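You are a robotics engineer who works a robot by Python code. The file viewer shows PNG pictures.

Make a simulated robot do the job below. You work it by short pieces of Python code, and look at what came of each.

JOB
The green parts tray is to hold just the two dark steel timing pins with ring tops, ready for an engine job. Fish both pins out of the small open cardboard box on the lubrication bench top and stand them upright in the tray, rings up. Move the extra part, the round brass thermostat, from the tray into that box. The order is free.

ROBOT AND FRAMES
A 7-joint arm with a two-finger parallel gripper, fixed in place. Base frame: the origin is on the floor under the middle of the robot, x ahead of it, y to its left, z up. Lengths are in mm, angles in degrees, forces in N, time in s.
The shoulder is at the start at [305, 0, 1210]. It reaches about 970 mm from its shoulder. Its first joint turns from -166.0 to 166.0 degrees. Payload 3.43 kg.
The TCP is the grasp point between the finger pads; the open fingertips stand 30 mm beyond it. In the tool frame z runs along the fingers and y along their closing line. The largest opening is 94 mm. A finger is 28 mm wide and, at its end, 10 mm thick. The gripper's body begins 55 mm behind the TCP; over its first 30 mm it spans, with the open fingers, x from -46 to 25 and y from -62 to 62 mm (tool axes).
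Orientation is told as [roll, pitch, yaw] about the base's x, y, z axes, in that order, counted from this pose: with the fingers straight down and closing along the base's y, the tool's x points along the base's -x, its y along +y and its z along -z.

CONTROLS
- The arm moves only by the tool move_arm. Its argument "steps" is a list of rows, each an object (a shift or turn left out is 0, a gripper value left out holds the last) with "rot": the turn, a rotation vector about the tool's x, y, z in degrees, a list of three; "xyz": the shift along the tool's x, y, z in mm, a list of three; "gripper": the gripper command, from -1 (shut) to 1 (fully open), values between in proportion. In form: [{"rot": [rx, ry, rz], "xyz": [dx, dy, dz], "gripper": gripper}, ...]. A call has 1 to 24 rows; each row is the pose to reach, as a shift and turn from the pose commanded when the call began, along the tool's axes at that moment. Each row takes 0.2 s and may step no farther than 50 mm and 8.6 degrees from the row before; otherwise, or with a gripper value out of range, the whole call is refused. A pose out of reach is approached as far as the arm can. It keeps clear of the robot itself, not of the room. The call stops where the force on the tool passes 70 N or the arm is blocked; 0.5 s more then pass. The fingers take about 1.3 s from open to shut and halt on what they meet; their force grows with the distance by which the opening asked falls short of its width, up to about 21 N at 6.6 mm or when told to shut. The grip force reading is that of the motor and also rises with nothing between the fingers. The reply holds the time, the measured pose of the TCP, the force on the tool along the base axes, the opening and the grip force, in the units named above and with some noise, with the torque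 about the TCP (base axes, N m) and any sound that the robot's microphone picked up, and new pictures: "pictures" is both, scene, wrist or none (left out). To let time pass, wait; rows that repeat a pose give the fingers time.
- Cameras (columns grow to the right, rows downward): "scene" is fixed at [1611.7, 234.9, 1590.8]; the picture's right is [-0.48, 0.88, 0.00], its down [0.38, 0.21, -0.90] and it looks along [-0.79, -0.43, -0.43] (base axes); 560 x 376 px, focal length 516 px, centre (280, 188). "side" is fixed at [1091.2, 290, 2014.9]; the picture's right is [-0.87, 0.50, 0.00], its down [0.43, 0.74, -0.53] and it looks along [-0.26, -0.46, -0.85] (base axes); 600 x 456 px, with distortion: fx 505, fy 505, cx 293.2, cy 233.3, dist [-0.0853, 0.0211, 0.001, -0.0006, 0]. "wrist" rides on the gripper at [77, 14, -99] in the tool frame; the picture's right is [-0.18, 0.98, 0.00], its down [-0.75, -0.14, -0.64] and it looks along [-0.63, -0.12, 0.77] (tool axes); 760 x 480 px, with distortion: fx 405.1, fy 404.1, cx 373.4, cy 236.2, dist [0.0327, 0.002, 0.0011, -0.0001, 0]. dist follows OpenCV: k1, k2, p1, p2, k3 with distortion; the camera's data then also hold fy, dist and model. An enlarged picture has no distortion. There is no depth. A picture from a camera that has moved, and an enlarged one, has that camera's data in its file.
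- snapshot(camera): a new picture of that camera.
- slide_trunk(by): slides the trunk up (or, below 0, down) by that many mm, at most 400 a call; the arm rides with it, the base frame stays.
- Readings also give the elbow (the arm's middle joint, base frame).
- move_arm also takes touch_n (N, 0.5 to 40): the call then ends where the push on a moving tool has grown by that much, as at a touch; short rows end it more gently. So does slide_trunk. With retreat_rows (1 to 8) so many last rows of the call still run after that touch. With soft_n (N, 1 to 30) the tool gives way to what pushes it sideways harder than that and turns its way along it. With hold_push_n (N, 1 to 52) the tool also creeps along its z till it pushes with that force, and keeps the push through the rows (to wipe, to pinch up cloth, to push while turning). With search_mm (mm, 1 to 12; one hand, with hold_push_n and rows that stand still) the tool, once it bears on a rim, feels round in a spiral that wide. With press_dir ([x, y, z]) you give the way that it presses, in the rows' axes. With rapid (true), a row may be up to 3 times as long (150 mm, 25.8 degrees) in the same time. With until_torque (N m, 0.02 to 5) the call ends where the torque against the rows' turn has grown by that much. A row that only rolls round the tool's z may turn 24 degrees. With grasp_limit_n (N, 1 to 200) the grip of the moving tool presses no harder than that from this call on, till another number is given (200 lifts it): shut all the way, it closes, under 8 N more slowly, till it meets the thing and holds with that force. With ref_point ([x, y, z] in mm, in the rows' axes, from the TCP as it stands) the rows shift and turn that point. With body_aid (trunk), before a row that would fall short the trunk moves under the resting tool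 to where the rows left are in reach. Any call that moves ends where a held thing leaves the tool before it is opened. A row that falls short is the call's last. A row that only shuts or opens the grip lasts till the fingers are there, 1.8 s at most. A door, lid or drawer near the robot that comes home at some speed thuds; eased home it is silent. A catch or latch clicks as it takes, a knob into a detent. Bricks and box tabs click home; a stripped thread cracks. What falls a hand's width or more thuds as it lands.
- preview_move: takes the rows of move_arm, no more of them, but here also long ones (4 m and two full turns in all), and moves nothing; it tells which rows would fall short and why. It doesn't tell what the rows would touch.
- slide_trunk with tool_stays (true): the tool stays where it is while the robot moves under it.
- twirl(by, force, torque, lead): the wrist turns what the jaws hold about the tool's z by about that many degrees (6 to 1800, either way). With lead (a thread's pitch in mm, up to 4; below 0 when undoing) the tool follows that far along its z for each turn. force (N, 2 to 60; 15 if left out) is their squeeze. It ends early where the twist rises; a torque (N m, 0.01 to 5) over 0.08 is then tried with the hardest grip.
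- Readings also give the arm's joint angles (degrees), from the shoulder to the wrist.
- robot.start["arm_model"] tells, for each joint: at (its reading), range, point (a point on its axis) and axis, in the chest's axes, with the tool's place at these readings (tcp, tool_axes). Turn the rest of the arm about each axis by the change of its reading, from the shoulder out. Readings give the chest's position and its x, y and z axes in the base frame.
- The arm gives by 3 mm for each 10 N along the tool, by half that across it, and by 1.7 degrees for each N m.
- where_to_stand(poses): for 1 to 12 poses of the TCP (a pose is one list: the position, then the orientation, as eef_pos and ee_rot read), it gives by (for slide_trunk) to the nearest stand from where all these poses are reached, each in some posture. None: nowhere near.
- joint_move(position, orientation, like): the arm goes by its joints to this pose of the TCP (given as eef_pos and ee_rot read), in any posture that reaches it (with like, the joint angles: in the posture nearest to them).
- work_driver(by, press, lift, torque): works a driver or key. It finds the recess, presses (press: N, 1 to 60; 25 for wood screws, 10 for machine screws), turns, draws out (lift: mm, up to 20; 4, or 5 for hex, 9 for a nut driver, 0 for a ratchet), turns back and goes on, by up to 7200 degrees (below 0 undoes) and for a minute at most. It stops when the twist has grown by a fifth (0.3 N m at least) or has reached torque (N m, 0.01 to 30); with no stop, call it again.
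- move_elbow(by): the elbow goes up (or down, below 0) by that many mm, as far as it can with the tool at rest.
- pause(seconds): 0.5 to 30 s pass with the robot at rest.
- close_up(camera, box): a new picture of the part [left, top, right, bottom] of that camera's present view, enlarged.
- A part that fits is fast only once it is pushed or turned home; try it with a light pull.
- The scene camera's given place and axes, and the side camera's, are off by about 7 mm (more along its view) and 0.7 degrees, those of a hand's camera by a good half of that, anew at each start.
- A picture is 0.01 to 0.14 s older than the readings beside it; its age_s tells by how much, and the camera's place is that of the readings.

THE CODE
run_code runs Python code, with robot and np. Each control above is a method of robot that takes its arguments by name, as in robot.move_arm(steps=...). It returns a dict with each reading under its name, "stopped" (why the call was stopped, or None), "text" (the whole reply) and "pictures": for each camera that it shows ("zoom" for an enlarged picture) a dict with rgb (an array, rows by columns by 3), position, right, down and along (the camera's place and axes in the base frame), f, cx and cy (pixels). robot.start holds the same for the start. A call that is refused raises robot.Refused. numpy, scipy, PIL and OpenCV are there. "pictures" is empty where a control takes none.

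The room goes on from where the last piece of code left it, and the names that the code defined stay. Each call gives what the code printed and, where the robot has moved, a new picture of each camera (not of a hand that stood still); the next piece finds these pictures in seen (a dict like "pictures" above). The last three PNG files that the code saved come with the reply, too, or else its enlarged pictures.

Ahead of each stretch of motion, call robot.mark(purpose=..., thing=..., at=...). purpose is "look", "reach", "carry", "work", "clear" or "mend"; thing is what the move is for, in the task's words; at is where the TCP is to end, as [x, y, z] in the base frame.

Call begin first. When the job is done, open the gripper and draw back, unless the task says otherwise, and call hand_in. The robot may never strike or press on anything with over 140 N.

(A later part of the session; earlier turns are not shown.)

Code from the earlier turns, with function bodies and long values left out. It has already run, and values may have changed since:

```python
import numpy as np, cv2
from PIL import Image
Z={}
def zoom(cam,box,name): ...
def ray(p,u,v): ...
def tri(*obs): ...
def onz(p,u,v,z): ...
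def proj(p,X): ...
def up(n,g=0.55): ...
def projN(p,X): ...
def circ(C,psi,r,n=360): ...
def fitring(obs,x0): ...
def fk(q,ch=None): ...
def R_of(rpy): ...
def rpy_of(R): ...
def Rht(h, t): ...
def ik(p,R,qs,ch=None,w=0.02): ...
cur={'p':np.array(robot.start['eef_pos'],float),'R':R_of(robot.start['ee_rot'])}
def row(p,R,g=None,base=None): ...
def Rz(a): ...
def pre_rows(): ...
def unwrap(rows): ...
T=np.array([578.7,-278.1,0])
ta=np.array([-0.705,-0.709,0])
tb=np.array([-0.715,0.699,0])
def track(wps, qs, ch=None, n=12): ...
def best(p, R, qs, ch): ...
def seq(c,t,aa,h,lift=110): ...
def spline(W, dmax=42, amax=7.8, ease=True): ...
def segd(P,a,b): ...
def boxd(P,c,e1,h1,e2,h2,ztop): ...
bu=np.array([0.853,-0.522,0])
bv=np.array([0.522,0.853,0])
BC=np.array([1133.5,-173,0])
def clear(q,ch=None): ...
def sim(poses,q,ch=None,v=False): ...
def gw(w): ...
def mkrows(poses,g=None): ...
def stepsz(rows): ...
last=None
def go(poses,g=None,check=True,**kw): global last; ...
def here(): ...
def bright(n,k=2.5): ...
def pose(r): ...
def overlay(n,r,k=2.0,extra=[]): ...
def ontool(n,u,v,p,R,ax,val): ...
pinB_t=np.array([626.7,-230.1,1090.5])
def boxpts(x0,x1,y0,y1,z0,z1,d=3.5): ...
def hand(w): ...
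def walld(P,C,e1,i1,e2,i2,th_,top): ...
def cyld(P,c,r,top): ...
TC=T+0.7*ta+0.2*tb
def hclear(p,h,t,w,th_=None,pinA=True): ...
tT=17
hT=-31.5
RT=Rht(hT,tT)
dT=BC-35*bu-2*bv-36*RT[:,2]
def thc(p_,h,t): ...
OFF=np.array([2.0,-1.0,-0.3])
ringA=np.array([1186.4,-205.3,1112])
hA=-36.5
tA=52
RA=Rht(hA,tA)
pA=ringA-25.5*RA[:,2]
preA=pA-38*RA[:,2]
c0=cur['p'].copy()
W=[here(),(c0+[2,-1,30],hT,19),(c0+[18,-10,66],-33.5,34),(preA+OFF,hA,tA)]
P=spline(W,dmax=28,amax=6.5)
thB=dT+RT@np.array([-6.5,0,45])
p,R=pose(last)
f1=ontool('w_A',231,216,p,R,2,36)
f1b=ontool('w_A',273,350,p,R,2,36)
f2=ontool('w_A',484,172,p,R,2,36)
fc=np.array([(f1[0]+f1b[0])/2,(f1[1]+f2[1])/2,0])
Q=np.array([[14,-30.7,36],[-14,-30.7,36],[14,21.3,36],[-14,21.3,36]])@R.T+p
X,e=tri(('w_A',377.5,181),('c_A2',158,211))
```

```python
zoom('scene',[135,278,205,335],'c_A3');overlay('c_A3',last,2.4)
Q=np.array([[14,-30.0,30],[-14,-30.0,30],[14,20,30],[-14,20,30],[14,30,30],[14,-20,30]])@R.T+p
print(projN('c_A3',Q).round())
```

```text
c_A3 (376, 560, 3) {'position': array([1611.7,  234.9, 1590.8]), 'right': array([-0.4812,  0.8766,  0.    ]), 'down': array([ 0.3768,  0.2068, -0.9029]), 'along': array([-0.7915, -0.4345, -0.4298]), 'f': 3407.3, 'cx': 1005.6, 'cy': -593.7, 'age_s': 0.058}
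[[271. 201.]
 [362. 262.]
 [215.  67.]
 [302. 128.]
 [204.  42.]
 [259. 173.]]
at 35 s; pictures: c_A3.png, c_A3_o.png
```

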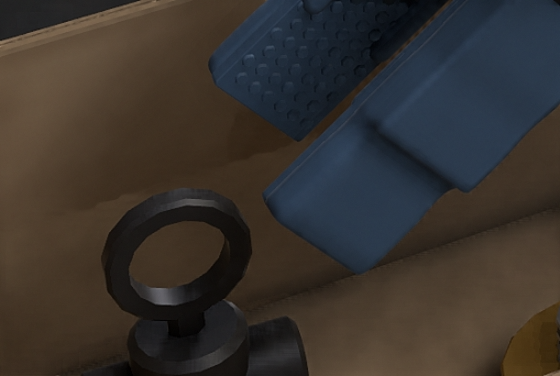

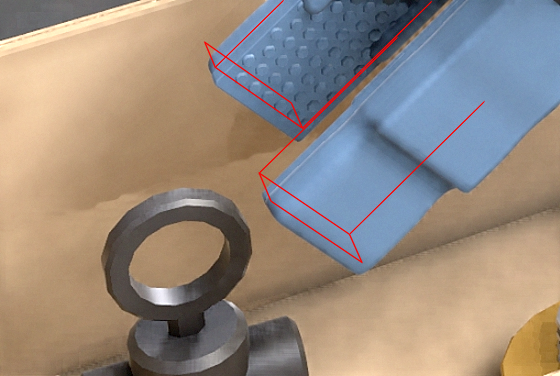

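```python
wa=dict(Z['w_A']);wa['position']=wa['position']-R@np.array([3,0.45,6])
X,e=tri((wa,377.5,181),('c_A3',177,238));v=R.T@(X-p);print(X,e,v.round(1))
v[1]=1.2
sh=v-np.array([0,0,19.3]);print(sh)
assert abs(sh[0])<5 and 33<sh[2]<44
c0=cur['p'].copy();d=R@sh
lat=R@np.array([sh[0],sh[1],0]);ax=d-lat
robot.mark(purpose='reach',thing='ring of the far timing pin',at=[float(x) for x in p+d])
r=go([(c0+lat*a+ax*b,hA,tA) for a,b in((.5,.17),(1,.48),(1,.78),(1,.94),(1,1))],gw(30))
zoom('wrist',[270,95,490,245],'w_A4');Image.fromarray(bright('w_A4',2.5)).save('w_A4.png')
zoom('scene',[120,285,195,350],'c_A4');Image.fromarray(bright('c_A4',2.5)).save('c_A4.png')
```

```text
[1184.2 -203.7 1113.7] [0.3, 0.3] [ 1.9  1.5 59.2]
[ 1.9139416   1.2        39.92959107]
clock: 36.6
eef_pos: [1172.3, -194.4, 1127.9]
ee_rot: [-0.3, 51.8, 143.2]
wrist_force: [0.0, -0.5, 0.1]
wrist_torque: [0.0, -0.01, -0.03]
gripper_width: 29.8
finger_force: 0.1
joint angles: [25.3, 99.4, -107.5, 39.3, -115.6, 55.7, 64.3]
elbow: [679.6, -135.1, 1267.3]
joints allow a turn about the tool's z of: [110.0, -240.0]
trunk travel left (down, up): [-327.0, 163.0]
chest position: [306.7, -0.4, 1210.2]
chest axes: [[1.0, 0.0, -0.0018], [0.0, 1.0, 0.0002], [0.0018, -0.0002, 1.0]]
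off [-1.3  2.5  0.3] [ 0.27  0.05 -0.06]
w_A4 (479, 760, 3) {'position': array([1138.7, -189.9, 1249.7]), 'right': array([-0.6729, -0.7246, -0.1487]), 'down': array([-0.6986,  0.6886, -0.1944]), 'along': array([ 0.2434, -0.0269, -0.9696]), 'f': 1293.8, 'cx': 358.9, 'cy': 450.8, 'age_s': 0.036}
c_A4 (376, 560, 3) {'position': array([1611.7,  234.9, 1590.8]), 'right': array([-0.4812,  0.8766,  0.    ]), 'down': array([ 0.3768,  0.2068, -0.9029]), 'along': array([-0.7915, -0.4345, -0.4298]), 'f': 2987.9, 'cx': 988.6, 'cy': -561.1, 'age_s': 0.123}
at 37 s; pictures: scene, wrist, side, w_A4.png, c_A4.png
```

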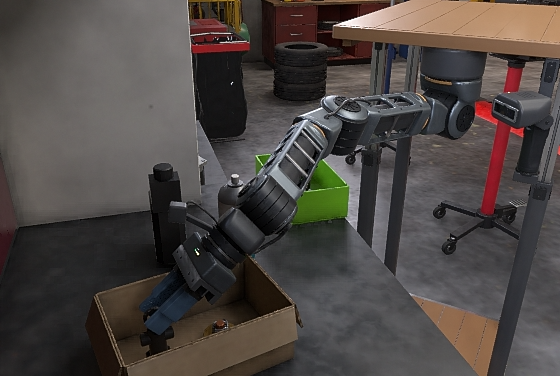

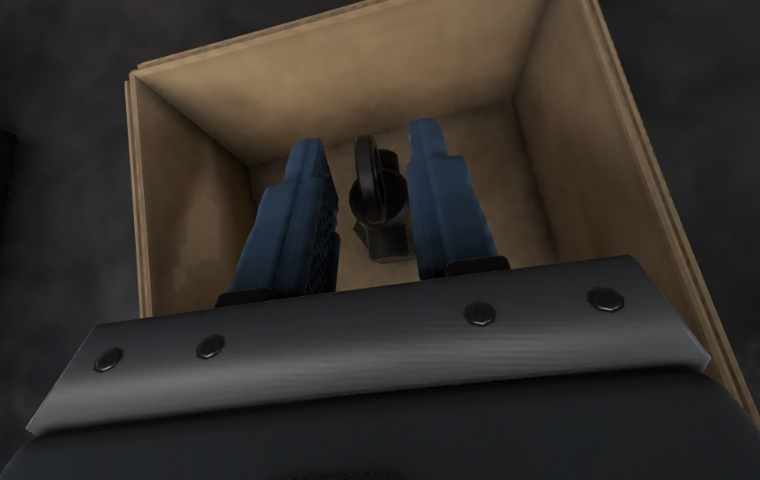

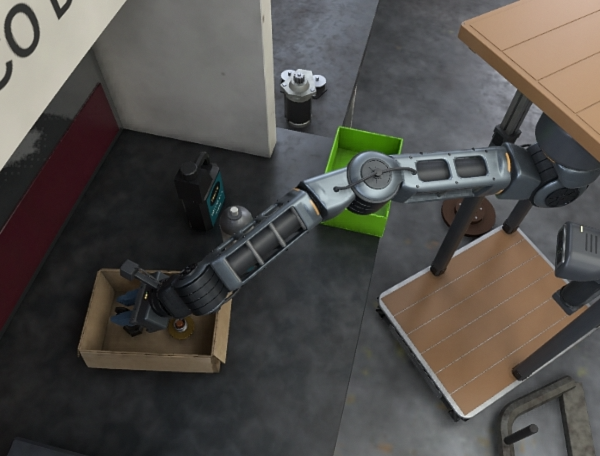

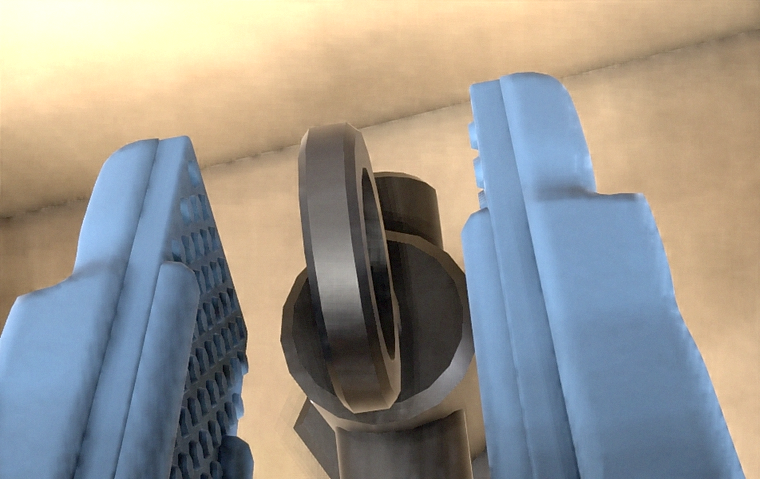

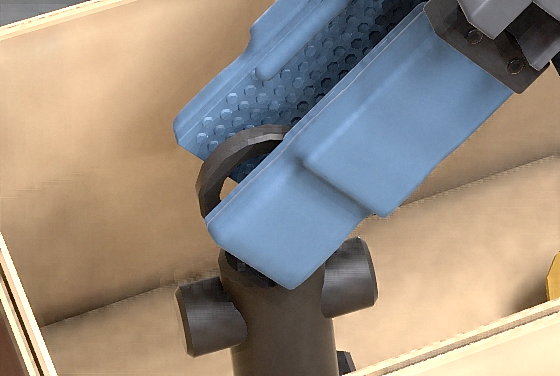

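```python
cmdA=cur['p'].copy();zpickA=last['eef_pos'][2]
robot.mark(purpose='reach',thing='grip the ring of the far timing pin',at=[float(x) for x in last['eef_pos']])
r=go([(cmdA,hA,tA)],-1)
zoom('wrist',[290,105,460,265],'w_A5');Image.fromarray(bright('w_A5',2.5)).save('w_A5.png')
zoom('scene',[120,285,195,350],'c_A5');Image.fromarray(bright('c_A5',2.5)).save('c_A5.png')
```

```text
clock: 37.6
eef_pos: [1172.2, -194.3, 1127.9]
ee_rot: [-0.2, 51.8, 143.5]
wrist_force: [0.5, -0.2, 0.3]
mean force: [-0.01, -0.4, 0.18]
wrist_torque: [-0.03, 0.05, 0.0]
gripper_width: 8.0
finger_force: 20.9
joint angles: [25.2, 99.4, -107.5, 39.1, -115.6, 55.8, 64.1]
elbow: [679.6, -135.1, 1267.3]
joints allow a turn about the tool's z of: [110.0, -240.0]
trunk travel left (down, up): [-327.0, 163.0]
chest position: [306.7, -0.4, 1210.2]
chest axes: [[1.0, 0.0, -0.0018], [0.0, 1.0, 0.0002], [0.0018, -0.0002, 1.0]]
off [-1.4  2.6  0.3] [0.22 0.09 0.16]
w_A5 (479, 760, 3) {'position': array([1138.5, -189.1, 1250.2]), 'right': array([-0.6748, -0.7231, -0.1477]), 'down': array([-0.6969,  0.6901, -0.1951]), 'along': array([ 0.243 , -0.0287, -0.9696]), 'f': 1212.2, 'cx': 375.0, 'cy': 392.6, 'age_s': 0.035}
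c_A5 (376, 560, 3) {'position': array([1611.7,  234.9, 1590.8]), 'right': array([-0.4812,  0.8766,  0.    ]), 'down': array([ 0.3768,  0.2068, -0.9029]), 'along': array([-0.7915, -0.4345, -0.4298]), 'f': 2987.9, 'cx': 988.6, 'cy': -561.1, 'age_s': 0.122}
at 38 s; pictures: scene, wrist, side, w_A5.png, c_A5.png
```

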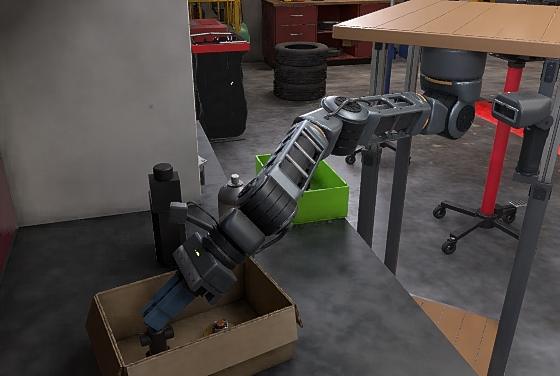

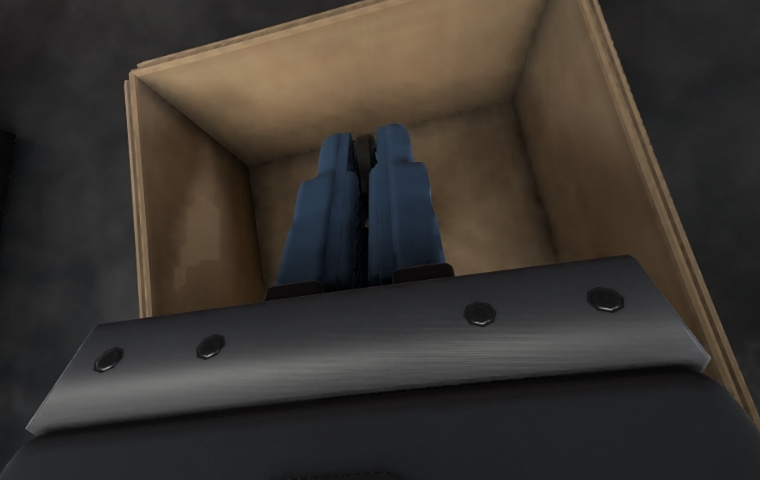

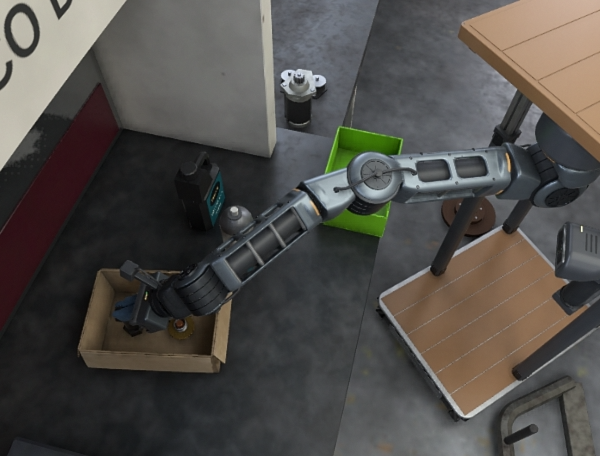

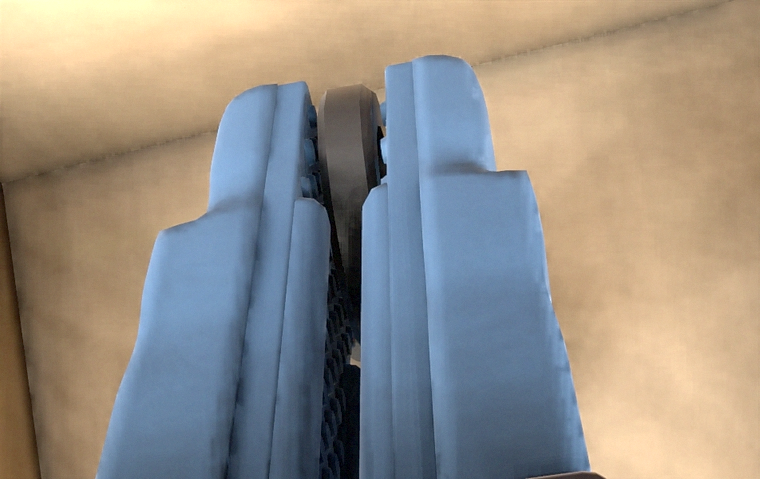

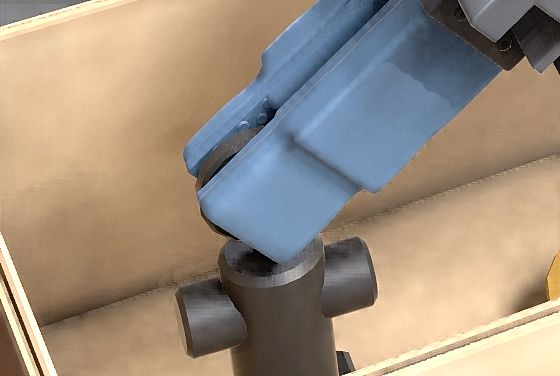

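```python
Tr=T+[7,6.9,0];TC=TC+[7,6.9,0]
OFF=np.array([2.3,-0.5,0])
RA2=Rht(45,tA);pinA_t=Tr+18*ta
dA=pinA_t-19.5*RA2[:,2];dA[2]=zpickA
c0=cur['p'].copy()
W=[here(),(c0+[-1,1,45],hA,tA),(c0+[-28,18,122],-34,tA),([1040,-125,1258],-22,tA),([900,-95,1260],0,tA),([750,-160,1256],25,tA),(dA+OFF+[42,26,120],41,tA),(dA+OFF+[3,2,78],45,tA),(dA+OFF+[0,0,26],45,tA)]
P=spline(W,dmax=42,amax=7.5);print(len(P),stepsz(mkrows(P)))
def pinc(p_,h,t):
    c=p_+19.5*Rht(h,t)[:,2];a=np.linspace(0,6.28,30)
    Q=np.vstack([np.c_[c[0]+25*np.cos(a),c[1]+25*np.sin(a),np.full(30,p_[2]-z)] for z in(107.5,80,50)])
    return [round(float(x)) for x in (walld(Q,TC,ta,116.8,tb,77.2,3,1096).min(),cyld(Q,pinB_t,20,1110).min(),cyld(Q,[916,-239],34,1217).min(),walld(Q,BC,bu,120,bv,80.5,5,1121).min())]
for p_,h,t in P:print((p_-OFF).round(),round(h),round(t),pinc(p_-OFF,h,t),hclear(p_-OFF,h,t,8,pinA=False))
print(hclear(dA,45,tA,40,pinA=False))
q,m=sim(P+[(dA+OFF,45,tA)],np.array(last['joint angles']));print(q.round(),m,fk(q)[2][3].round())
print(robot.preview_move(steps=mkrows(P))['text'] if len(P)<=24 else 'long')
print(robot.preview_move(steps=mkrows(P[1::2]+[(dA+OFF,45,tA),(dA+OFF-45*RA2[:,2],45,tA),(dA+OFF-70*RA2[:,2]+[0,0,40],45,tA)]))['text'])
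```

```text
23 (np.float64(41.7), np.float64(6.9), np.float64(6.9))
[1171. -196. 1144.] -36 52 [436, 512, 211, 36] {'box': 36.3}
[1170. -195. 1176.] -36 52 [435, 511, 210, 37] {'box': 58.7}
[1162. -190. 1216.] -36 52 [428, 504, 203, 46] {}
[1143. -178. 1250.] -34 52 [413, 487, 186, 59] {}
[1107. -157. 1255.] -30 52 [382, 455, 159, 61] {}
[1070. -138. 1257.] -26 52 [352, 422, 134, 48] {}
[1032. -123. 1258.] -21 52 [321, 389, 112, 30] {}
[ 992. -111. 1259.] -15 52 [290, 354, 95, 31] {}
[ 951. -101. 1260.] -9 52 [260, 321, 86, 43] {}
[ 910.  -95. 1260.] -2 52 [230, 286, 85, 75] {}
[ 868.  -98. 1260.] 5 52 [198, 248, 87, 107] {}
[ 829. -113. 1259.] 12 52 [163, 208, 89, 133] {}
[ 793. -133. 1258.] 18 52 [126, 167, 96, 160] {}
[ 757. -154. 1256.] 24 52 [91, 127, 112, 191] {}
[ 722. -176. 1255.] 28 52 [62, 88, 135, 224] {}
[ 688. -201. 1254.] 32 52 [51, 53, 160, 257] {}
[ 656. -228. 1253.] 36 52 [49, 35, 189, 292] {}
[ 624. -254. 1250.] 39 52 [58, 33, 221, 328] {}
[ 591. -277. 1242.] 42 52 [58, 24, 256, 365] {}
[ 567. -292. 1212.] 45 52 [52, 26, 282, 392] {}
[ 563. -294. 1181.] 45 52 [52, 30, 286, 396] {}
[ 562. -295. 1162.] 45 52 [52, 31, 287, 397] {'pinB': 57.5}
[ 562. -295. 1154.] 45 52 [52, 31, 287, 397] {'trayB': 59.0, 'pinB': 52.4}
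{'trayF': 46.5, 'trayB': 35.1, 'pinB': 43.1}
[120.  69. -67. 122. -60.  82. -42.] [111. 161. 161. 218.] [ 141. -348. 1081.]
every row is in reach
every row is in reach
at 38 s; pictures: scene, wrist, side
```

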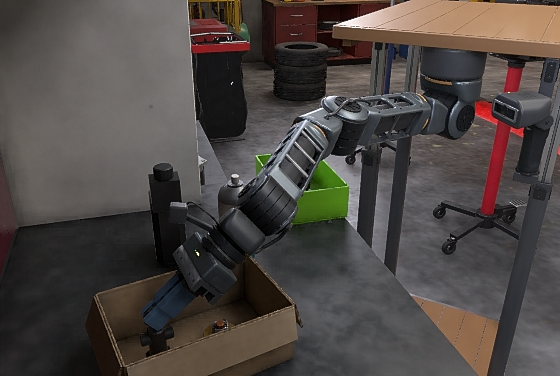

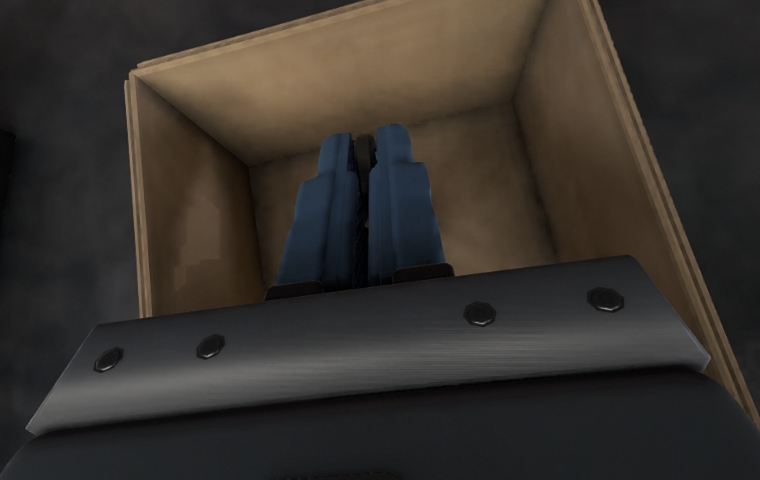

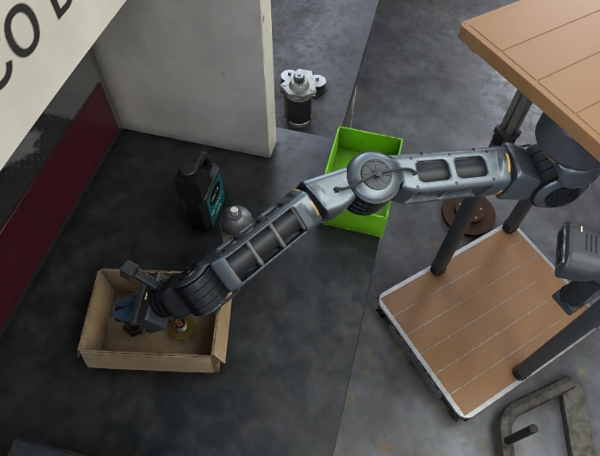

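```python
W=[here(),(c0+[-1,1,45],hA,tA),(c0+[-28,18,122],-34,tA),([1040,-125,1260],-22,tA),([900,-95,1262],0,tA),([750,-160,1260],25,tA),(dA+OFF+[42,24,127],41,tA),(dA+OFF+[3,2,96],45,tA),(dA+OFF+[0,0,26],45,tA)]
P=spline(W,dmax=41.5,amax=7.5);print(len(P),stepsz(mkrows(P)),min(pinc(p_-OFF,h,t)[1] for p_,h,t in P))
assert len(P)<=24
robot.mark(purpose='carry',thing='far timing pin to the green tray',at=[float(x) for x in dA])
r=go(P,-1)
zoom('scene',[245,115,360,235],'c_A6');zoom('side',[310,115,420,245],'s_A6')
zoom('wrist',[290,105,460,265],'w_A6');Image.fromarray(bright('w_A6',2)).save('w_A6.png')
Image.fromarray(bright('c_A6',1.4)).save('c_A6.png');Image.fromarray(bright('s_A6',1.4)).save('s_A6.png')
```

```text
24 (np.float64(40.3), np.float64(6.7), np.float64(6.7)) 29
clock: 42.8
eef_pos: [561.7, -294.3, 1154.1]
ee_rot: [-0.2, 51.9, -134.9]
wrist_force: [0.2, 0.7, -4.4]
wrist_torque: [-0.06, 0.09, 0.03]
gripper_width: 8.0
finger_force: 21.0
joint angles: [116.8, 66.4, -59.0, 122.1, -60.2, 88.1, -36.5]
elbow: [168.7, -352.3, 1065.6]
joints allow a turn about the tool's z of: [70.0, -140.0]
trunk travel left (down, up): [-327.0, 163.0]
chest position: [306.3, -2.5, 1207.6]
chest axes: [[1.0, -0.0001, -0.0011], [0.0001, 1.0, 0.0008], [0.0011, -0.0008, 1.0]]
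off [-2.7  1.   0.2] [0.02 0.16 0.26]
c_A6 (376, 560, 3) {'position': array([1611.7,  234.9, 1590.8]), 'right': array([-0.4812,  0.8766,  0.    ]), 'down': array([ 0.3768,  0.2068, -0.9029]), 'along': array([-0.7915, -0.4345, -0.4298]), 'f': 1618.4, 'cx': 209.5, 'cy': 228.7, 'age_s': 0.116}
s_A6 (453, 600, 3) {'position': array([1091.2,  290. , 2014.9]), 'right': array([-0.8661,  0.4998,  0.    ]), 'down': array([ 0.4251,  0.7367, -0.526 ]), 'along': array([-0.2629, -0.4556, -0.8505]), 'f': 1741.0, 'cx': 49.8, 'cy': 412.5, 'age_s': 0.104}
w_A6 (479, 760, 3) {'position': array([ 550.4, -325.9, 1276.5]), 'right': array([ 0.6164, -0.774 , -0.1446]), 'down': array([-0.7846, -0.5884, -0.1951]), 'along': array([ 0.0659,  0.2338, -0.97  ]), 'f': 1212.2, 'cx': 375.0, 'cy': 392.6, 'age_s': 0.029}
at 43 s; pictures: scene, wrist, side, w_A6.png, c_A6.png, s_A6.png
```

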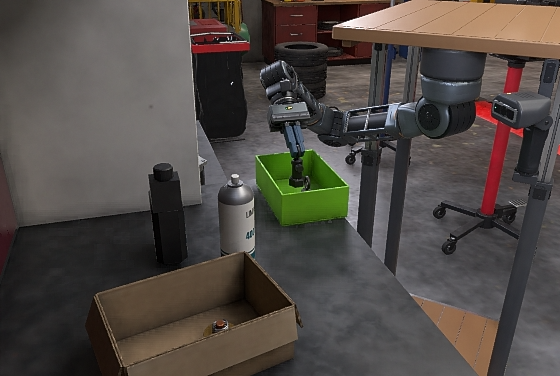

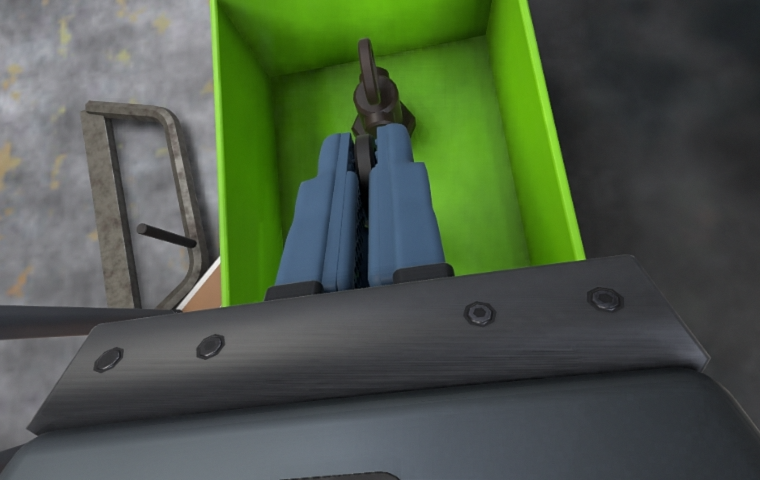

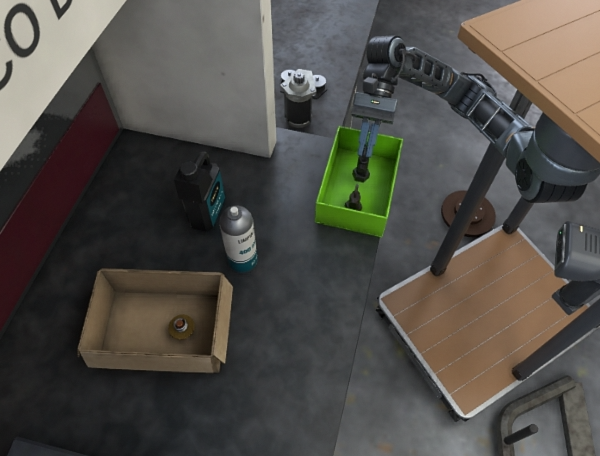

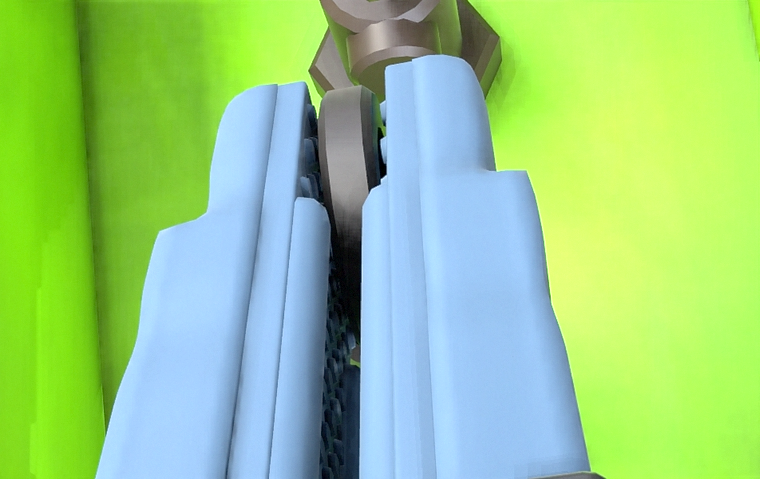

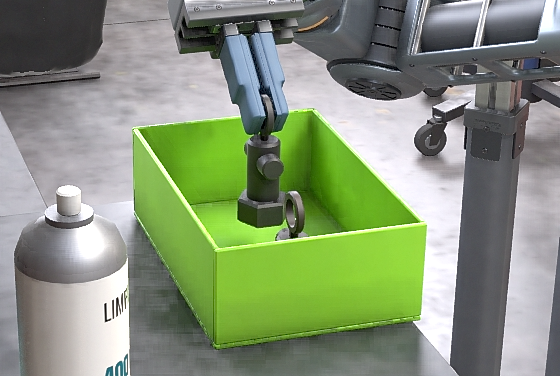

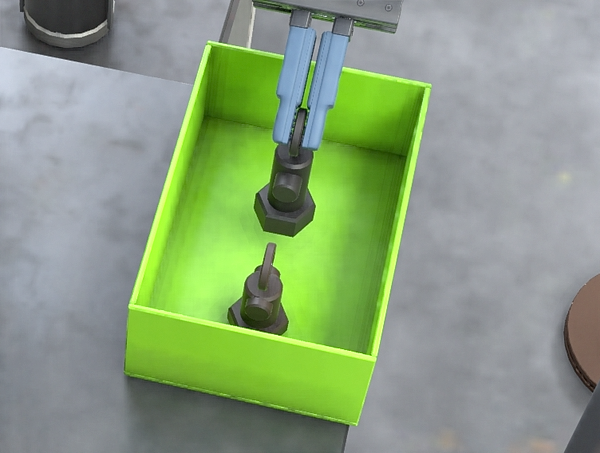

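```python
b_,e1=tri(('c_A6',261,210),('s_A6',285,208));t_,e2=tri(('c_A6',267,114),('s_A6',300,131))
v=t_-b_;lean=np.degrees(np.arctan2(np.hypot(v[0],v[1]),v[2]));print(b_,t_,e1,e2,lean)
assert lean<7
c0=cur['p'].copy()
zs=[1149,1144,1139,1135,1132,1130,1128,1126,1124,1122,1120]
r=go([(np.array([c0[0],c0[1],z]),45,tA) for z in zs],-1,touch_n=3.5)
zoom('scene',[265,130,335,205],'c_A7');Image.fromarray(bright('c_A7',1.4)).save('c_A7.png')
zoom('side',[325,135,400,225],'s_A7');Image.fromarray(bright('s_A7',1.4)).save('s_A7.png')
```

```text
[ 565.1 -291.9 1049.5] [ 565.6 -289.  1132.8] [0.9, 0.9] [0.4, 0.4] 2.023280065379483
clock: 45.5
eef_pos: [563.4, -295.7, 1124.5]
ee_rot: [0.0, 51.7, -134.9]
wrist_force: [-0.2, 0.8, -4.6]
wrist_torque: [-0.07, 0.06, 0.02]
gripper_width: 8.0
finger_force: 20.4
joint angles: [117.9, 63.4, -61.6, 122.6, -63.1, 88.4, -38.4]
elbow: [161.5, -341.7, 1047.0]
joints allow a turn about the tool's z of: [70.0, -140.0]
trunk travel left (down, up): [-325.0, 165.0]
chest position: [306.3, -2.5, 1207.5]
chest axes: [[1.0, 0.0, -0.0011], [0.0, 1.0, 0.0008], [0.0011, -0.0008, 1.0]]
stopped in row 11: the force on the tool changed by as much as was asked; the commanded pose now lies on the row's line, as far along as the tool got
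off [-1.  -0.4  4.5] [-0.21  0.21  0.1 ]
c_A7 (376, 560, 3) {'position': array([1611.7,  234.9, 1590.8]), 'right': array([-0.4812,  0.8766,  0.    ]), 'down': array([ 0.3768,  0.2068, -0.9029]), 'along': array([-0.7915, -0.4345, -0.4298]), 'f': 2589.5, 'cx': 179.7, 'cy': 290.8, 'age_s': 0.086}
s_A7 (453, 600, 3) {'position': array([1091.2,  290. , 2014.9]), 'right': array([-0.8661,  0.4998,  0.    ]), 'down': array([ 0.4251,  0.7367, -0.526 ]), 'along': array([-0.2629, -0.4556, -0.8505]), 'f': 2521.1, 'cx': -48.3, 'cy': 494.6, 'age_s': 0.074}
at 45 s; pictures: scene, wrist, side, c_A7.png, s_A7.png
```

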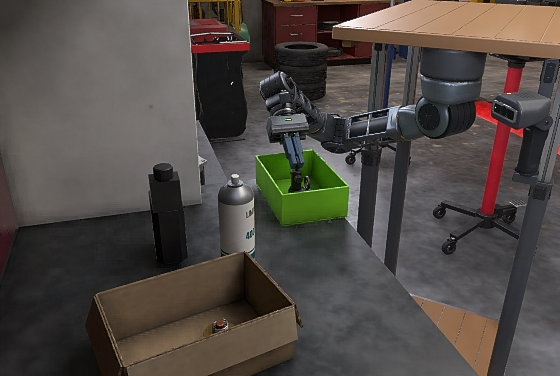

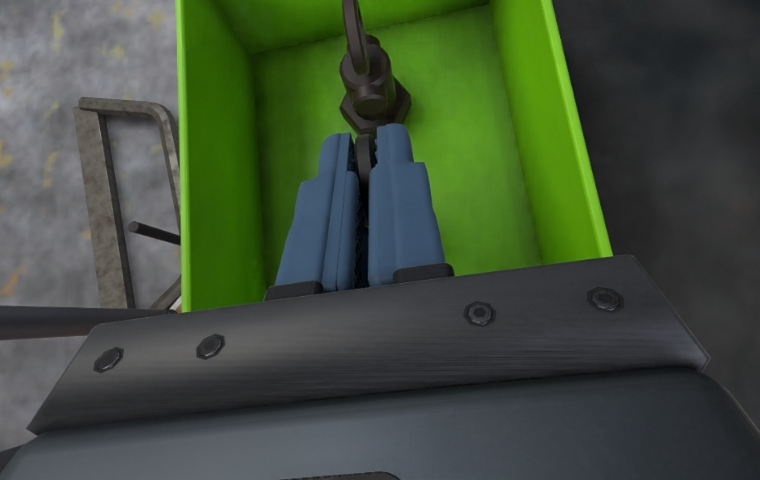

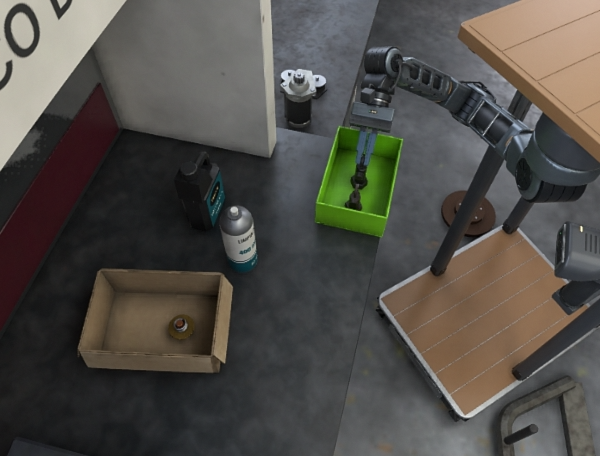

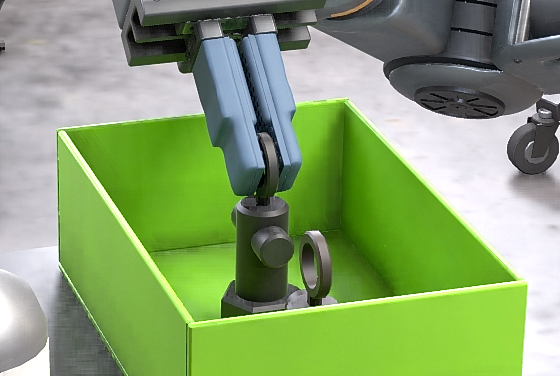

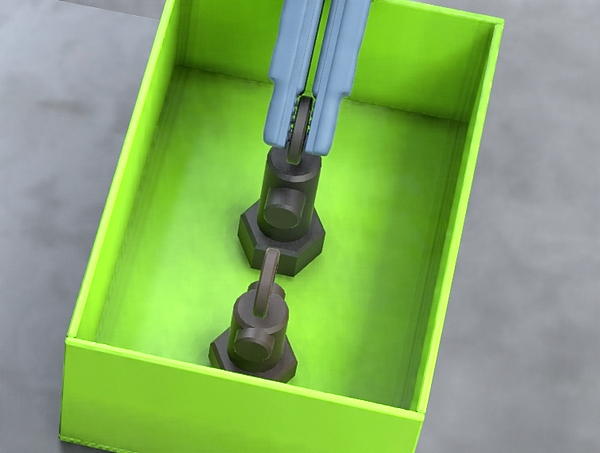

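```python
cur['R']=Rht(45,tA);cur['p']=np.array([c0[0],c0[1],1124.3])
c1=cur['p']+[0,0,-1.2]
robot.mark(purpose='carry',thing='set the far timing pin on the tray floor',at=[float(x) for x in c1-OFF])
r=go([(c1,45,tA)],-1)
end=c1-62*RA2[:,2]+[0,0,62]
W=[here(),(c1-30*RA2[:,2]+[0,0,6],45,tA),(end,45,tA)]
P=spline(W,dmax=30)
print(robot.preview_move(steps=mkrows(P))['text'])
```

```text
clock: 45.9
eef_pos: [562.2, -294.9, 1125.2]
ee_rot: [0.1, 52.2, -134.7]
wrist_force: [0.8, 0.6, -0.4]
wrist_torque: [0.02, -0.07, -0.01]
gripper_width: 8.0
finger_force: 21.3
joint angles: [118.0, 63.1, -61.6, 122.6, -63.1, 88.4, -38.7]
elbow: [162.4, -341.0, 1043.6]
joints allow a turn about the tool's z of: [70.0, -140.0]
trunk travel left (down, up): [-325.0, 165.0]
chest position: [306.3, -2.3, 1207.7]
chest axes: [[1.0, 0.0, -0.001], [0.0, 1.0, 0.0007], [0.001, -0.0007, 1.0]]
off [-2.2  0.4  2.1] [ 0.1  -0.18  0.22]
every row is in reach
at 46 s; pictures: scene, wrist, side
```

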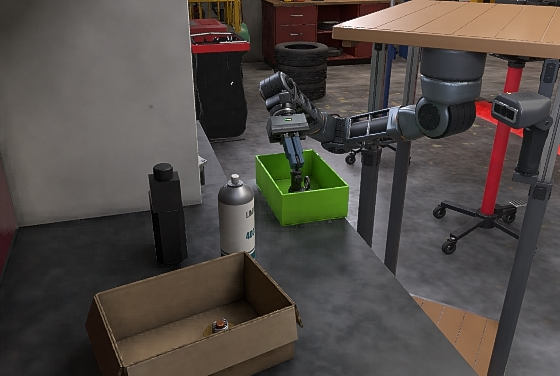

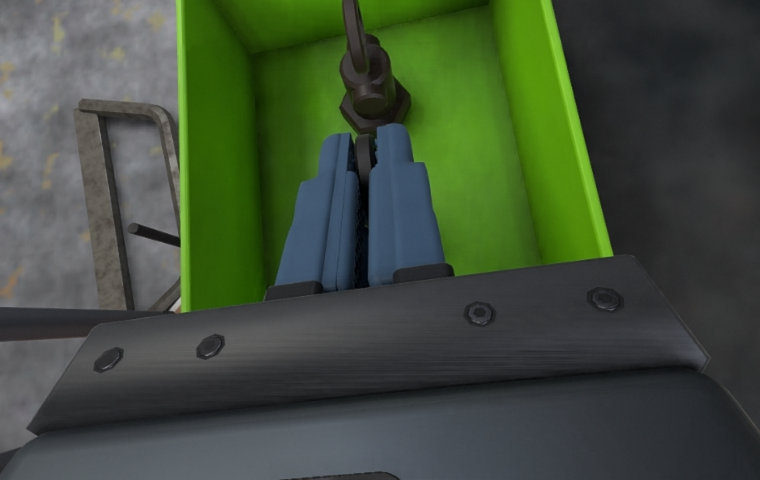

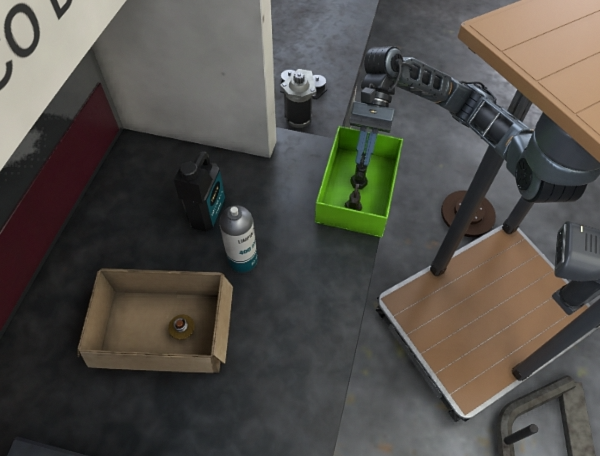

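```python
robot.mark(purpose='clear',thing='far timing pin, standing in the tray',at=[float(x) for x in end-OFF])
r=go([(c1,45,tA)],gw(44))
r=go(P,np.linspace(gw(56),1,len(P)).clip(-1,1))
zoom('scene',[245,125,360,235],'c_end');zoom('side',[310,115,420,245],'s_end');zoom('side',[70,250,250,390],'s_box_end')
```

```text
clock: 47.8
eef_pos: [561.6, -297.5, 1126.3]
ee_rot: [-0.3, 52.2, -135.0]
wrist_force: [0.1, 0.5, 0.1]
mean force: [-0.13, 0.23, -0.28]
wrist_torque: [0.03, 0.05, 0.01]
gripper_width: 44.2
finger_force: 0.1
joint angles: [118.0, 63.2, -61.5, 122.4, -62.9, 88.5, -38.6]
elbow: [162.4, -341.0, 1043.6]
joints allow a turn about the tool's z of: [70.0, -140.0]
trunk travel left (down, up): [-325.0, 165.0]
chest position: [306.2, -2.4, 1207.6]
chest axes: [[1.0, 0.0, -0.001], [0.0, 1.0, 0.0008], [0.001, -0.0008, 1.0]]
off [-2.8 -2.2  3.2] [ 0.27 -0.01  0.24]
clock: 49.6
eef_pos: [527.3, -331.0, 1225.2]
ee_rot: [-0.8, 52.2, -135.6]
wrist_force: [-0.6, 0.8, -0.6]
wrist_torque: [0.01, -0.04, -0.03]
gripper_width: 94.0
finger_force: 0.1
joint angles: [117.1, 73.1, -51.6, 114.4, -51.4, 93.5, -37.2]
elbow: [155.8, -361.0, 1112.3]
joints allow a turn about the tool's z of: [40.0, -150.0]
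trunk travel left (down, up): [-325.0, 165.0]
chest position: [306.2, -2.5, 1207.6]
chest axes: [[1.0, 0.0, -0.001], [0.0, 1.0, 0.0008], [0.001, -0.0008, 1.0]]
off [-2.6 -1.1  1.9] [0.49 0.2  0.03]
c_end (376, 560, 3) {'position': array([1611.7,  234.9, 1590.8]), 'right': array([-0.4812,  0.8766,  0.    ]), 'down': array([ 0.3768,  0.2068, -0.9029]), 'along': array([-0.7915, -0.4345, -0.4298]), 'f': 1765.6, 'cx': 203.1, 'cy': 215.3, 'age_s': 0.058}
s_end (453, 600, 3) {'position': array([1091.2,  290. , 2014.9]), 'right': array([-0.8661,  0.4998,  0.    ]), 'down': array([ 0.4251,  0.7367, -0.526 ]), 'along': array([-0.2629, -0.4556, -0.8505]), 'f': 1741.0, 'cx': 49.8, 'cy': 412.5, 'age_s': 0.113}
s_box_end (453, 600, 3) {'position': array([1091.2,  290. , 2014.9]), 'right': array([-0.8661,  0.4998,  0.    ]), 'down': array([ 0.4251,  0.7367, -0.526 ]), 'along': array([-0.2629, -0.4556, -0.8505]), 'f': 1595.1, 'cx': 728.8, 'cy': -52.8, 'age_s': 0.113}
at 50 s; pictures: scene, wrist, side, c_end.png, s_end.png, s_box_end.png
```

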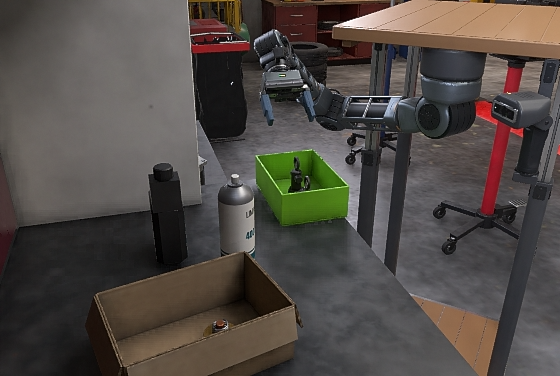

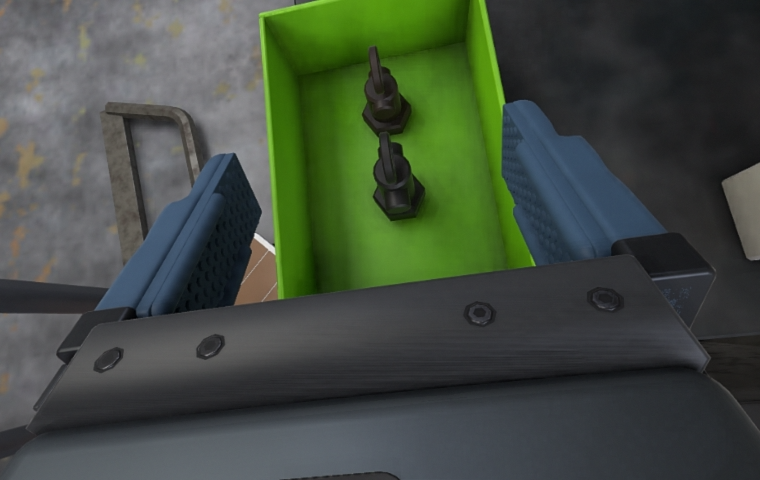

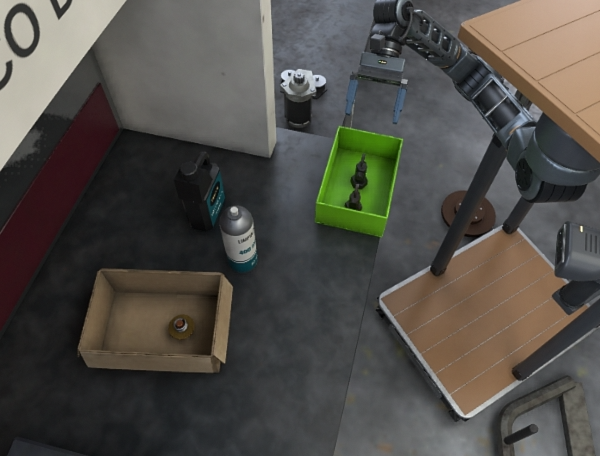

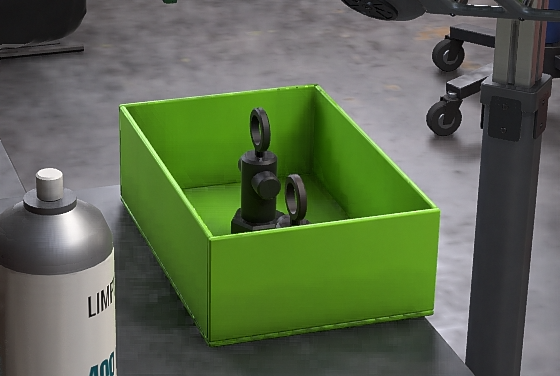

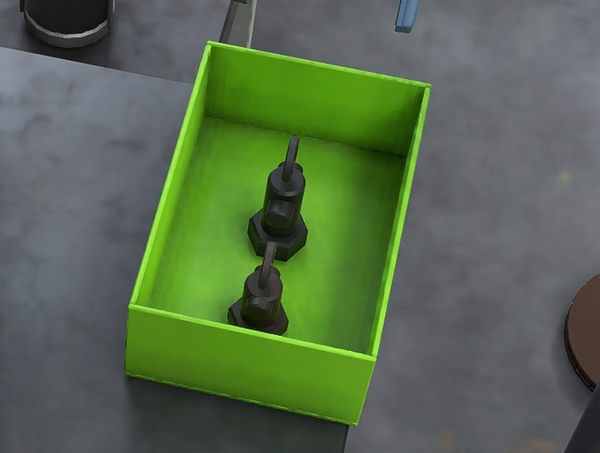

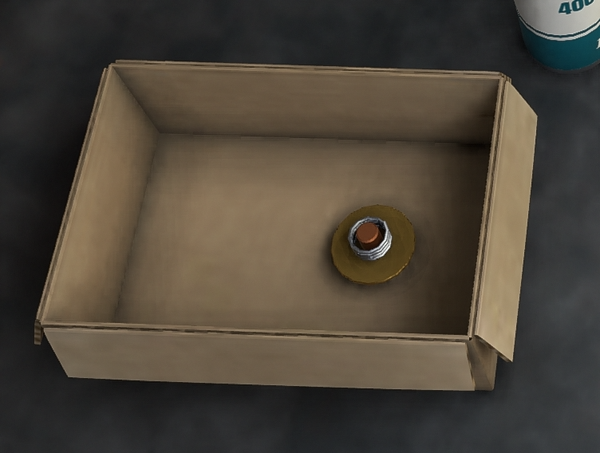

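Request:
hand_in()

```text
Handed in.
```

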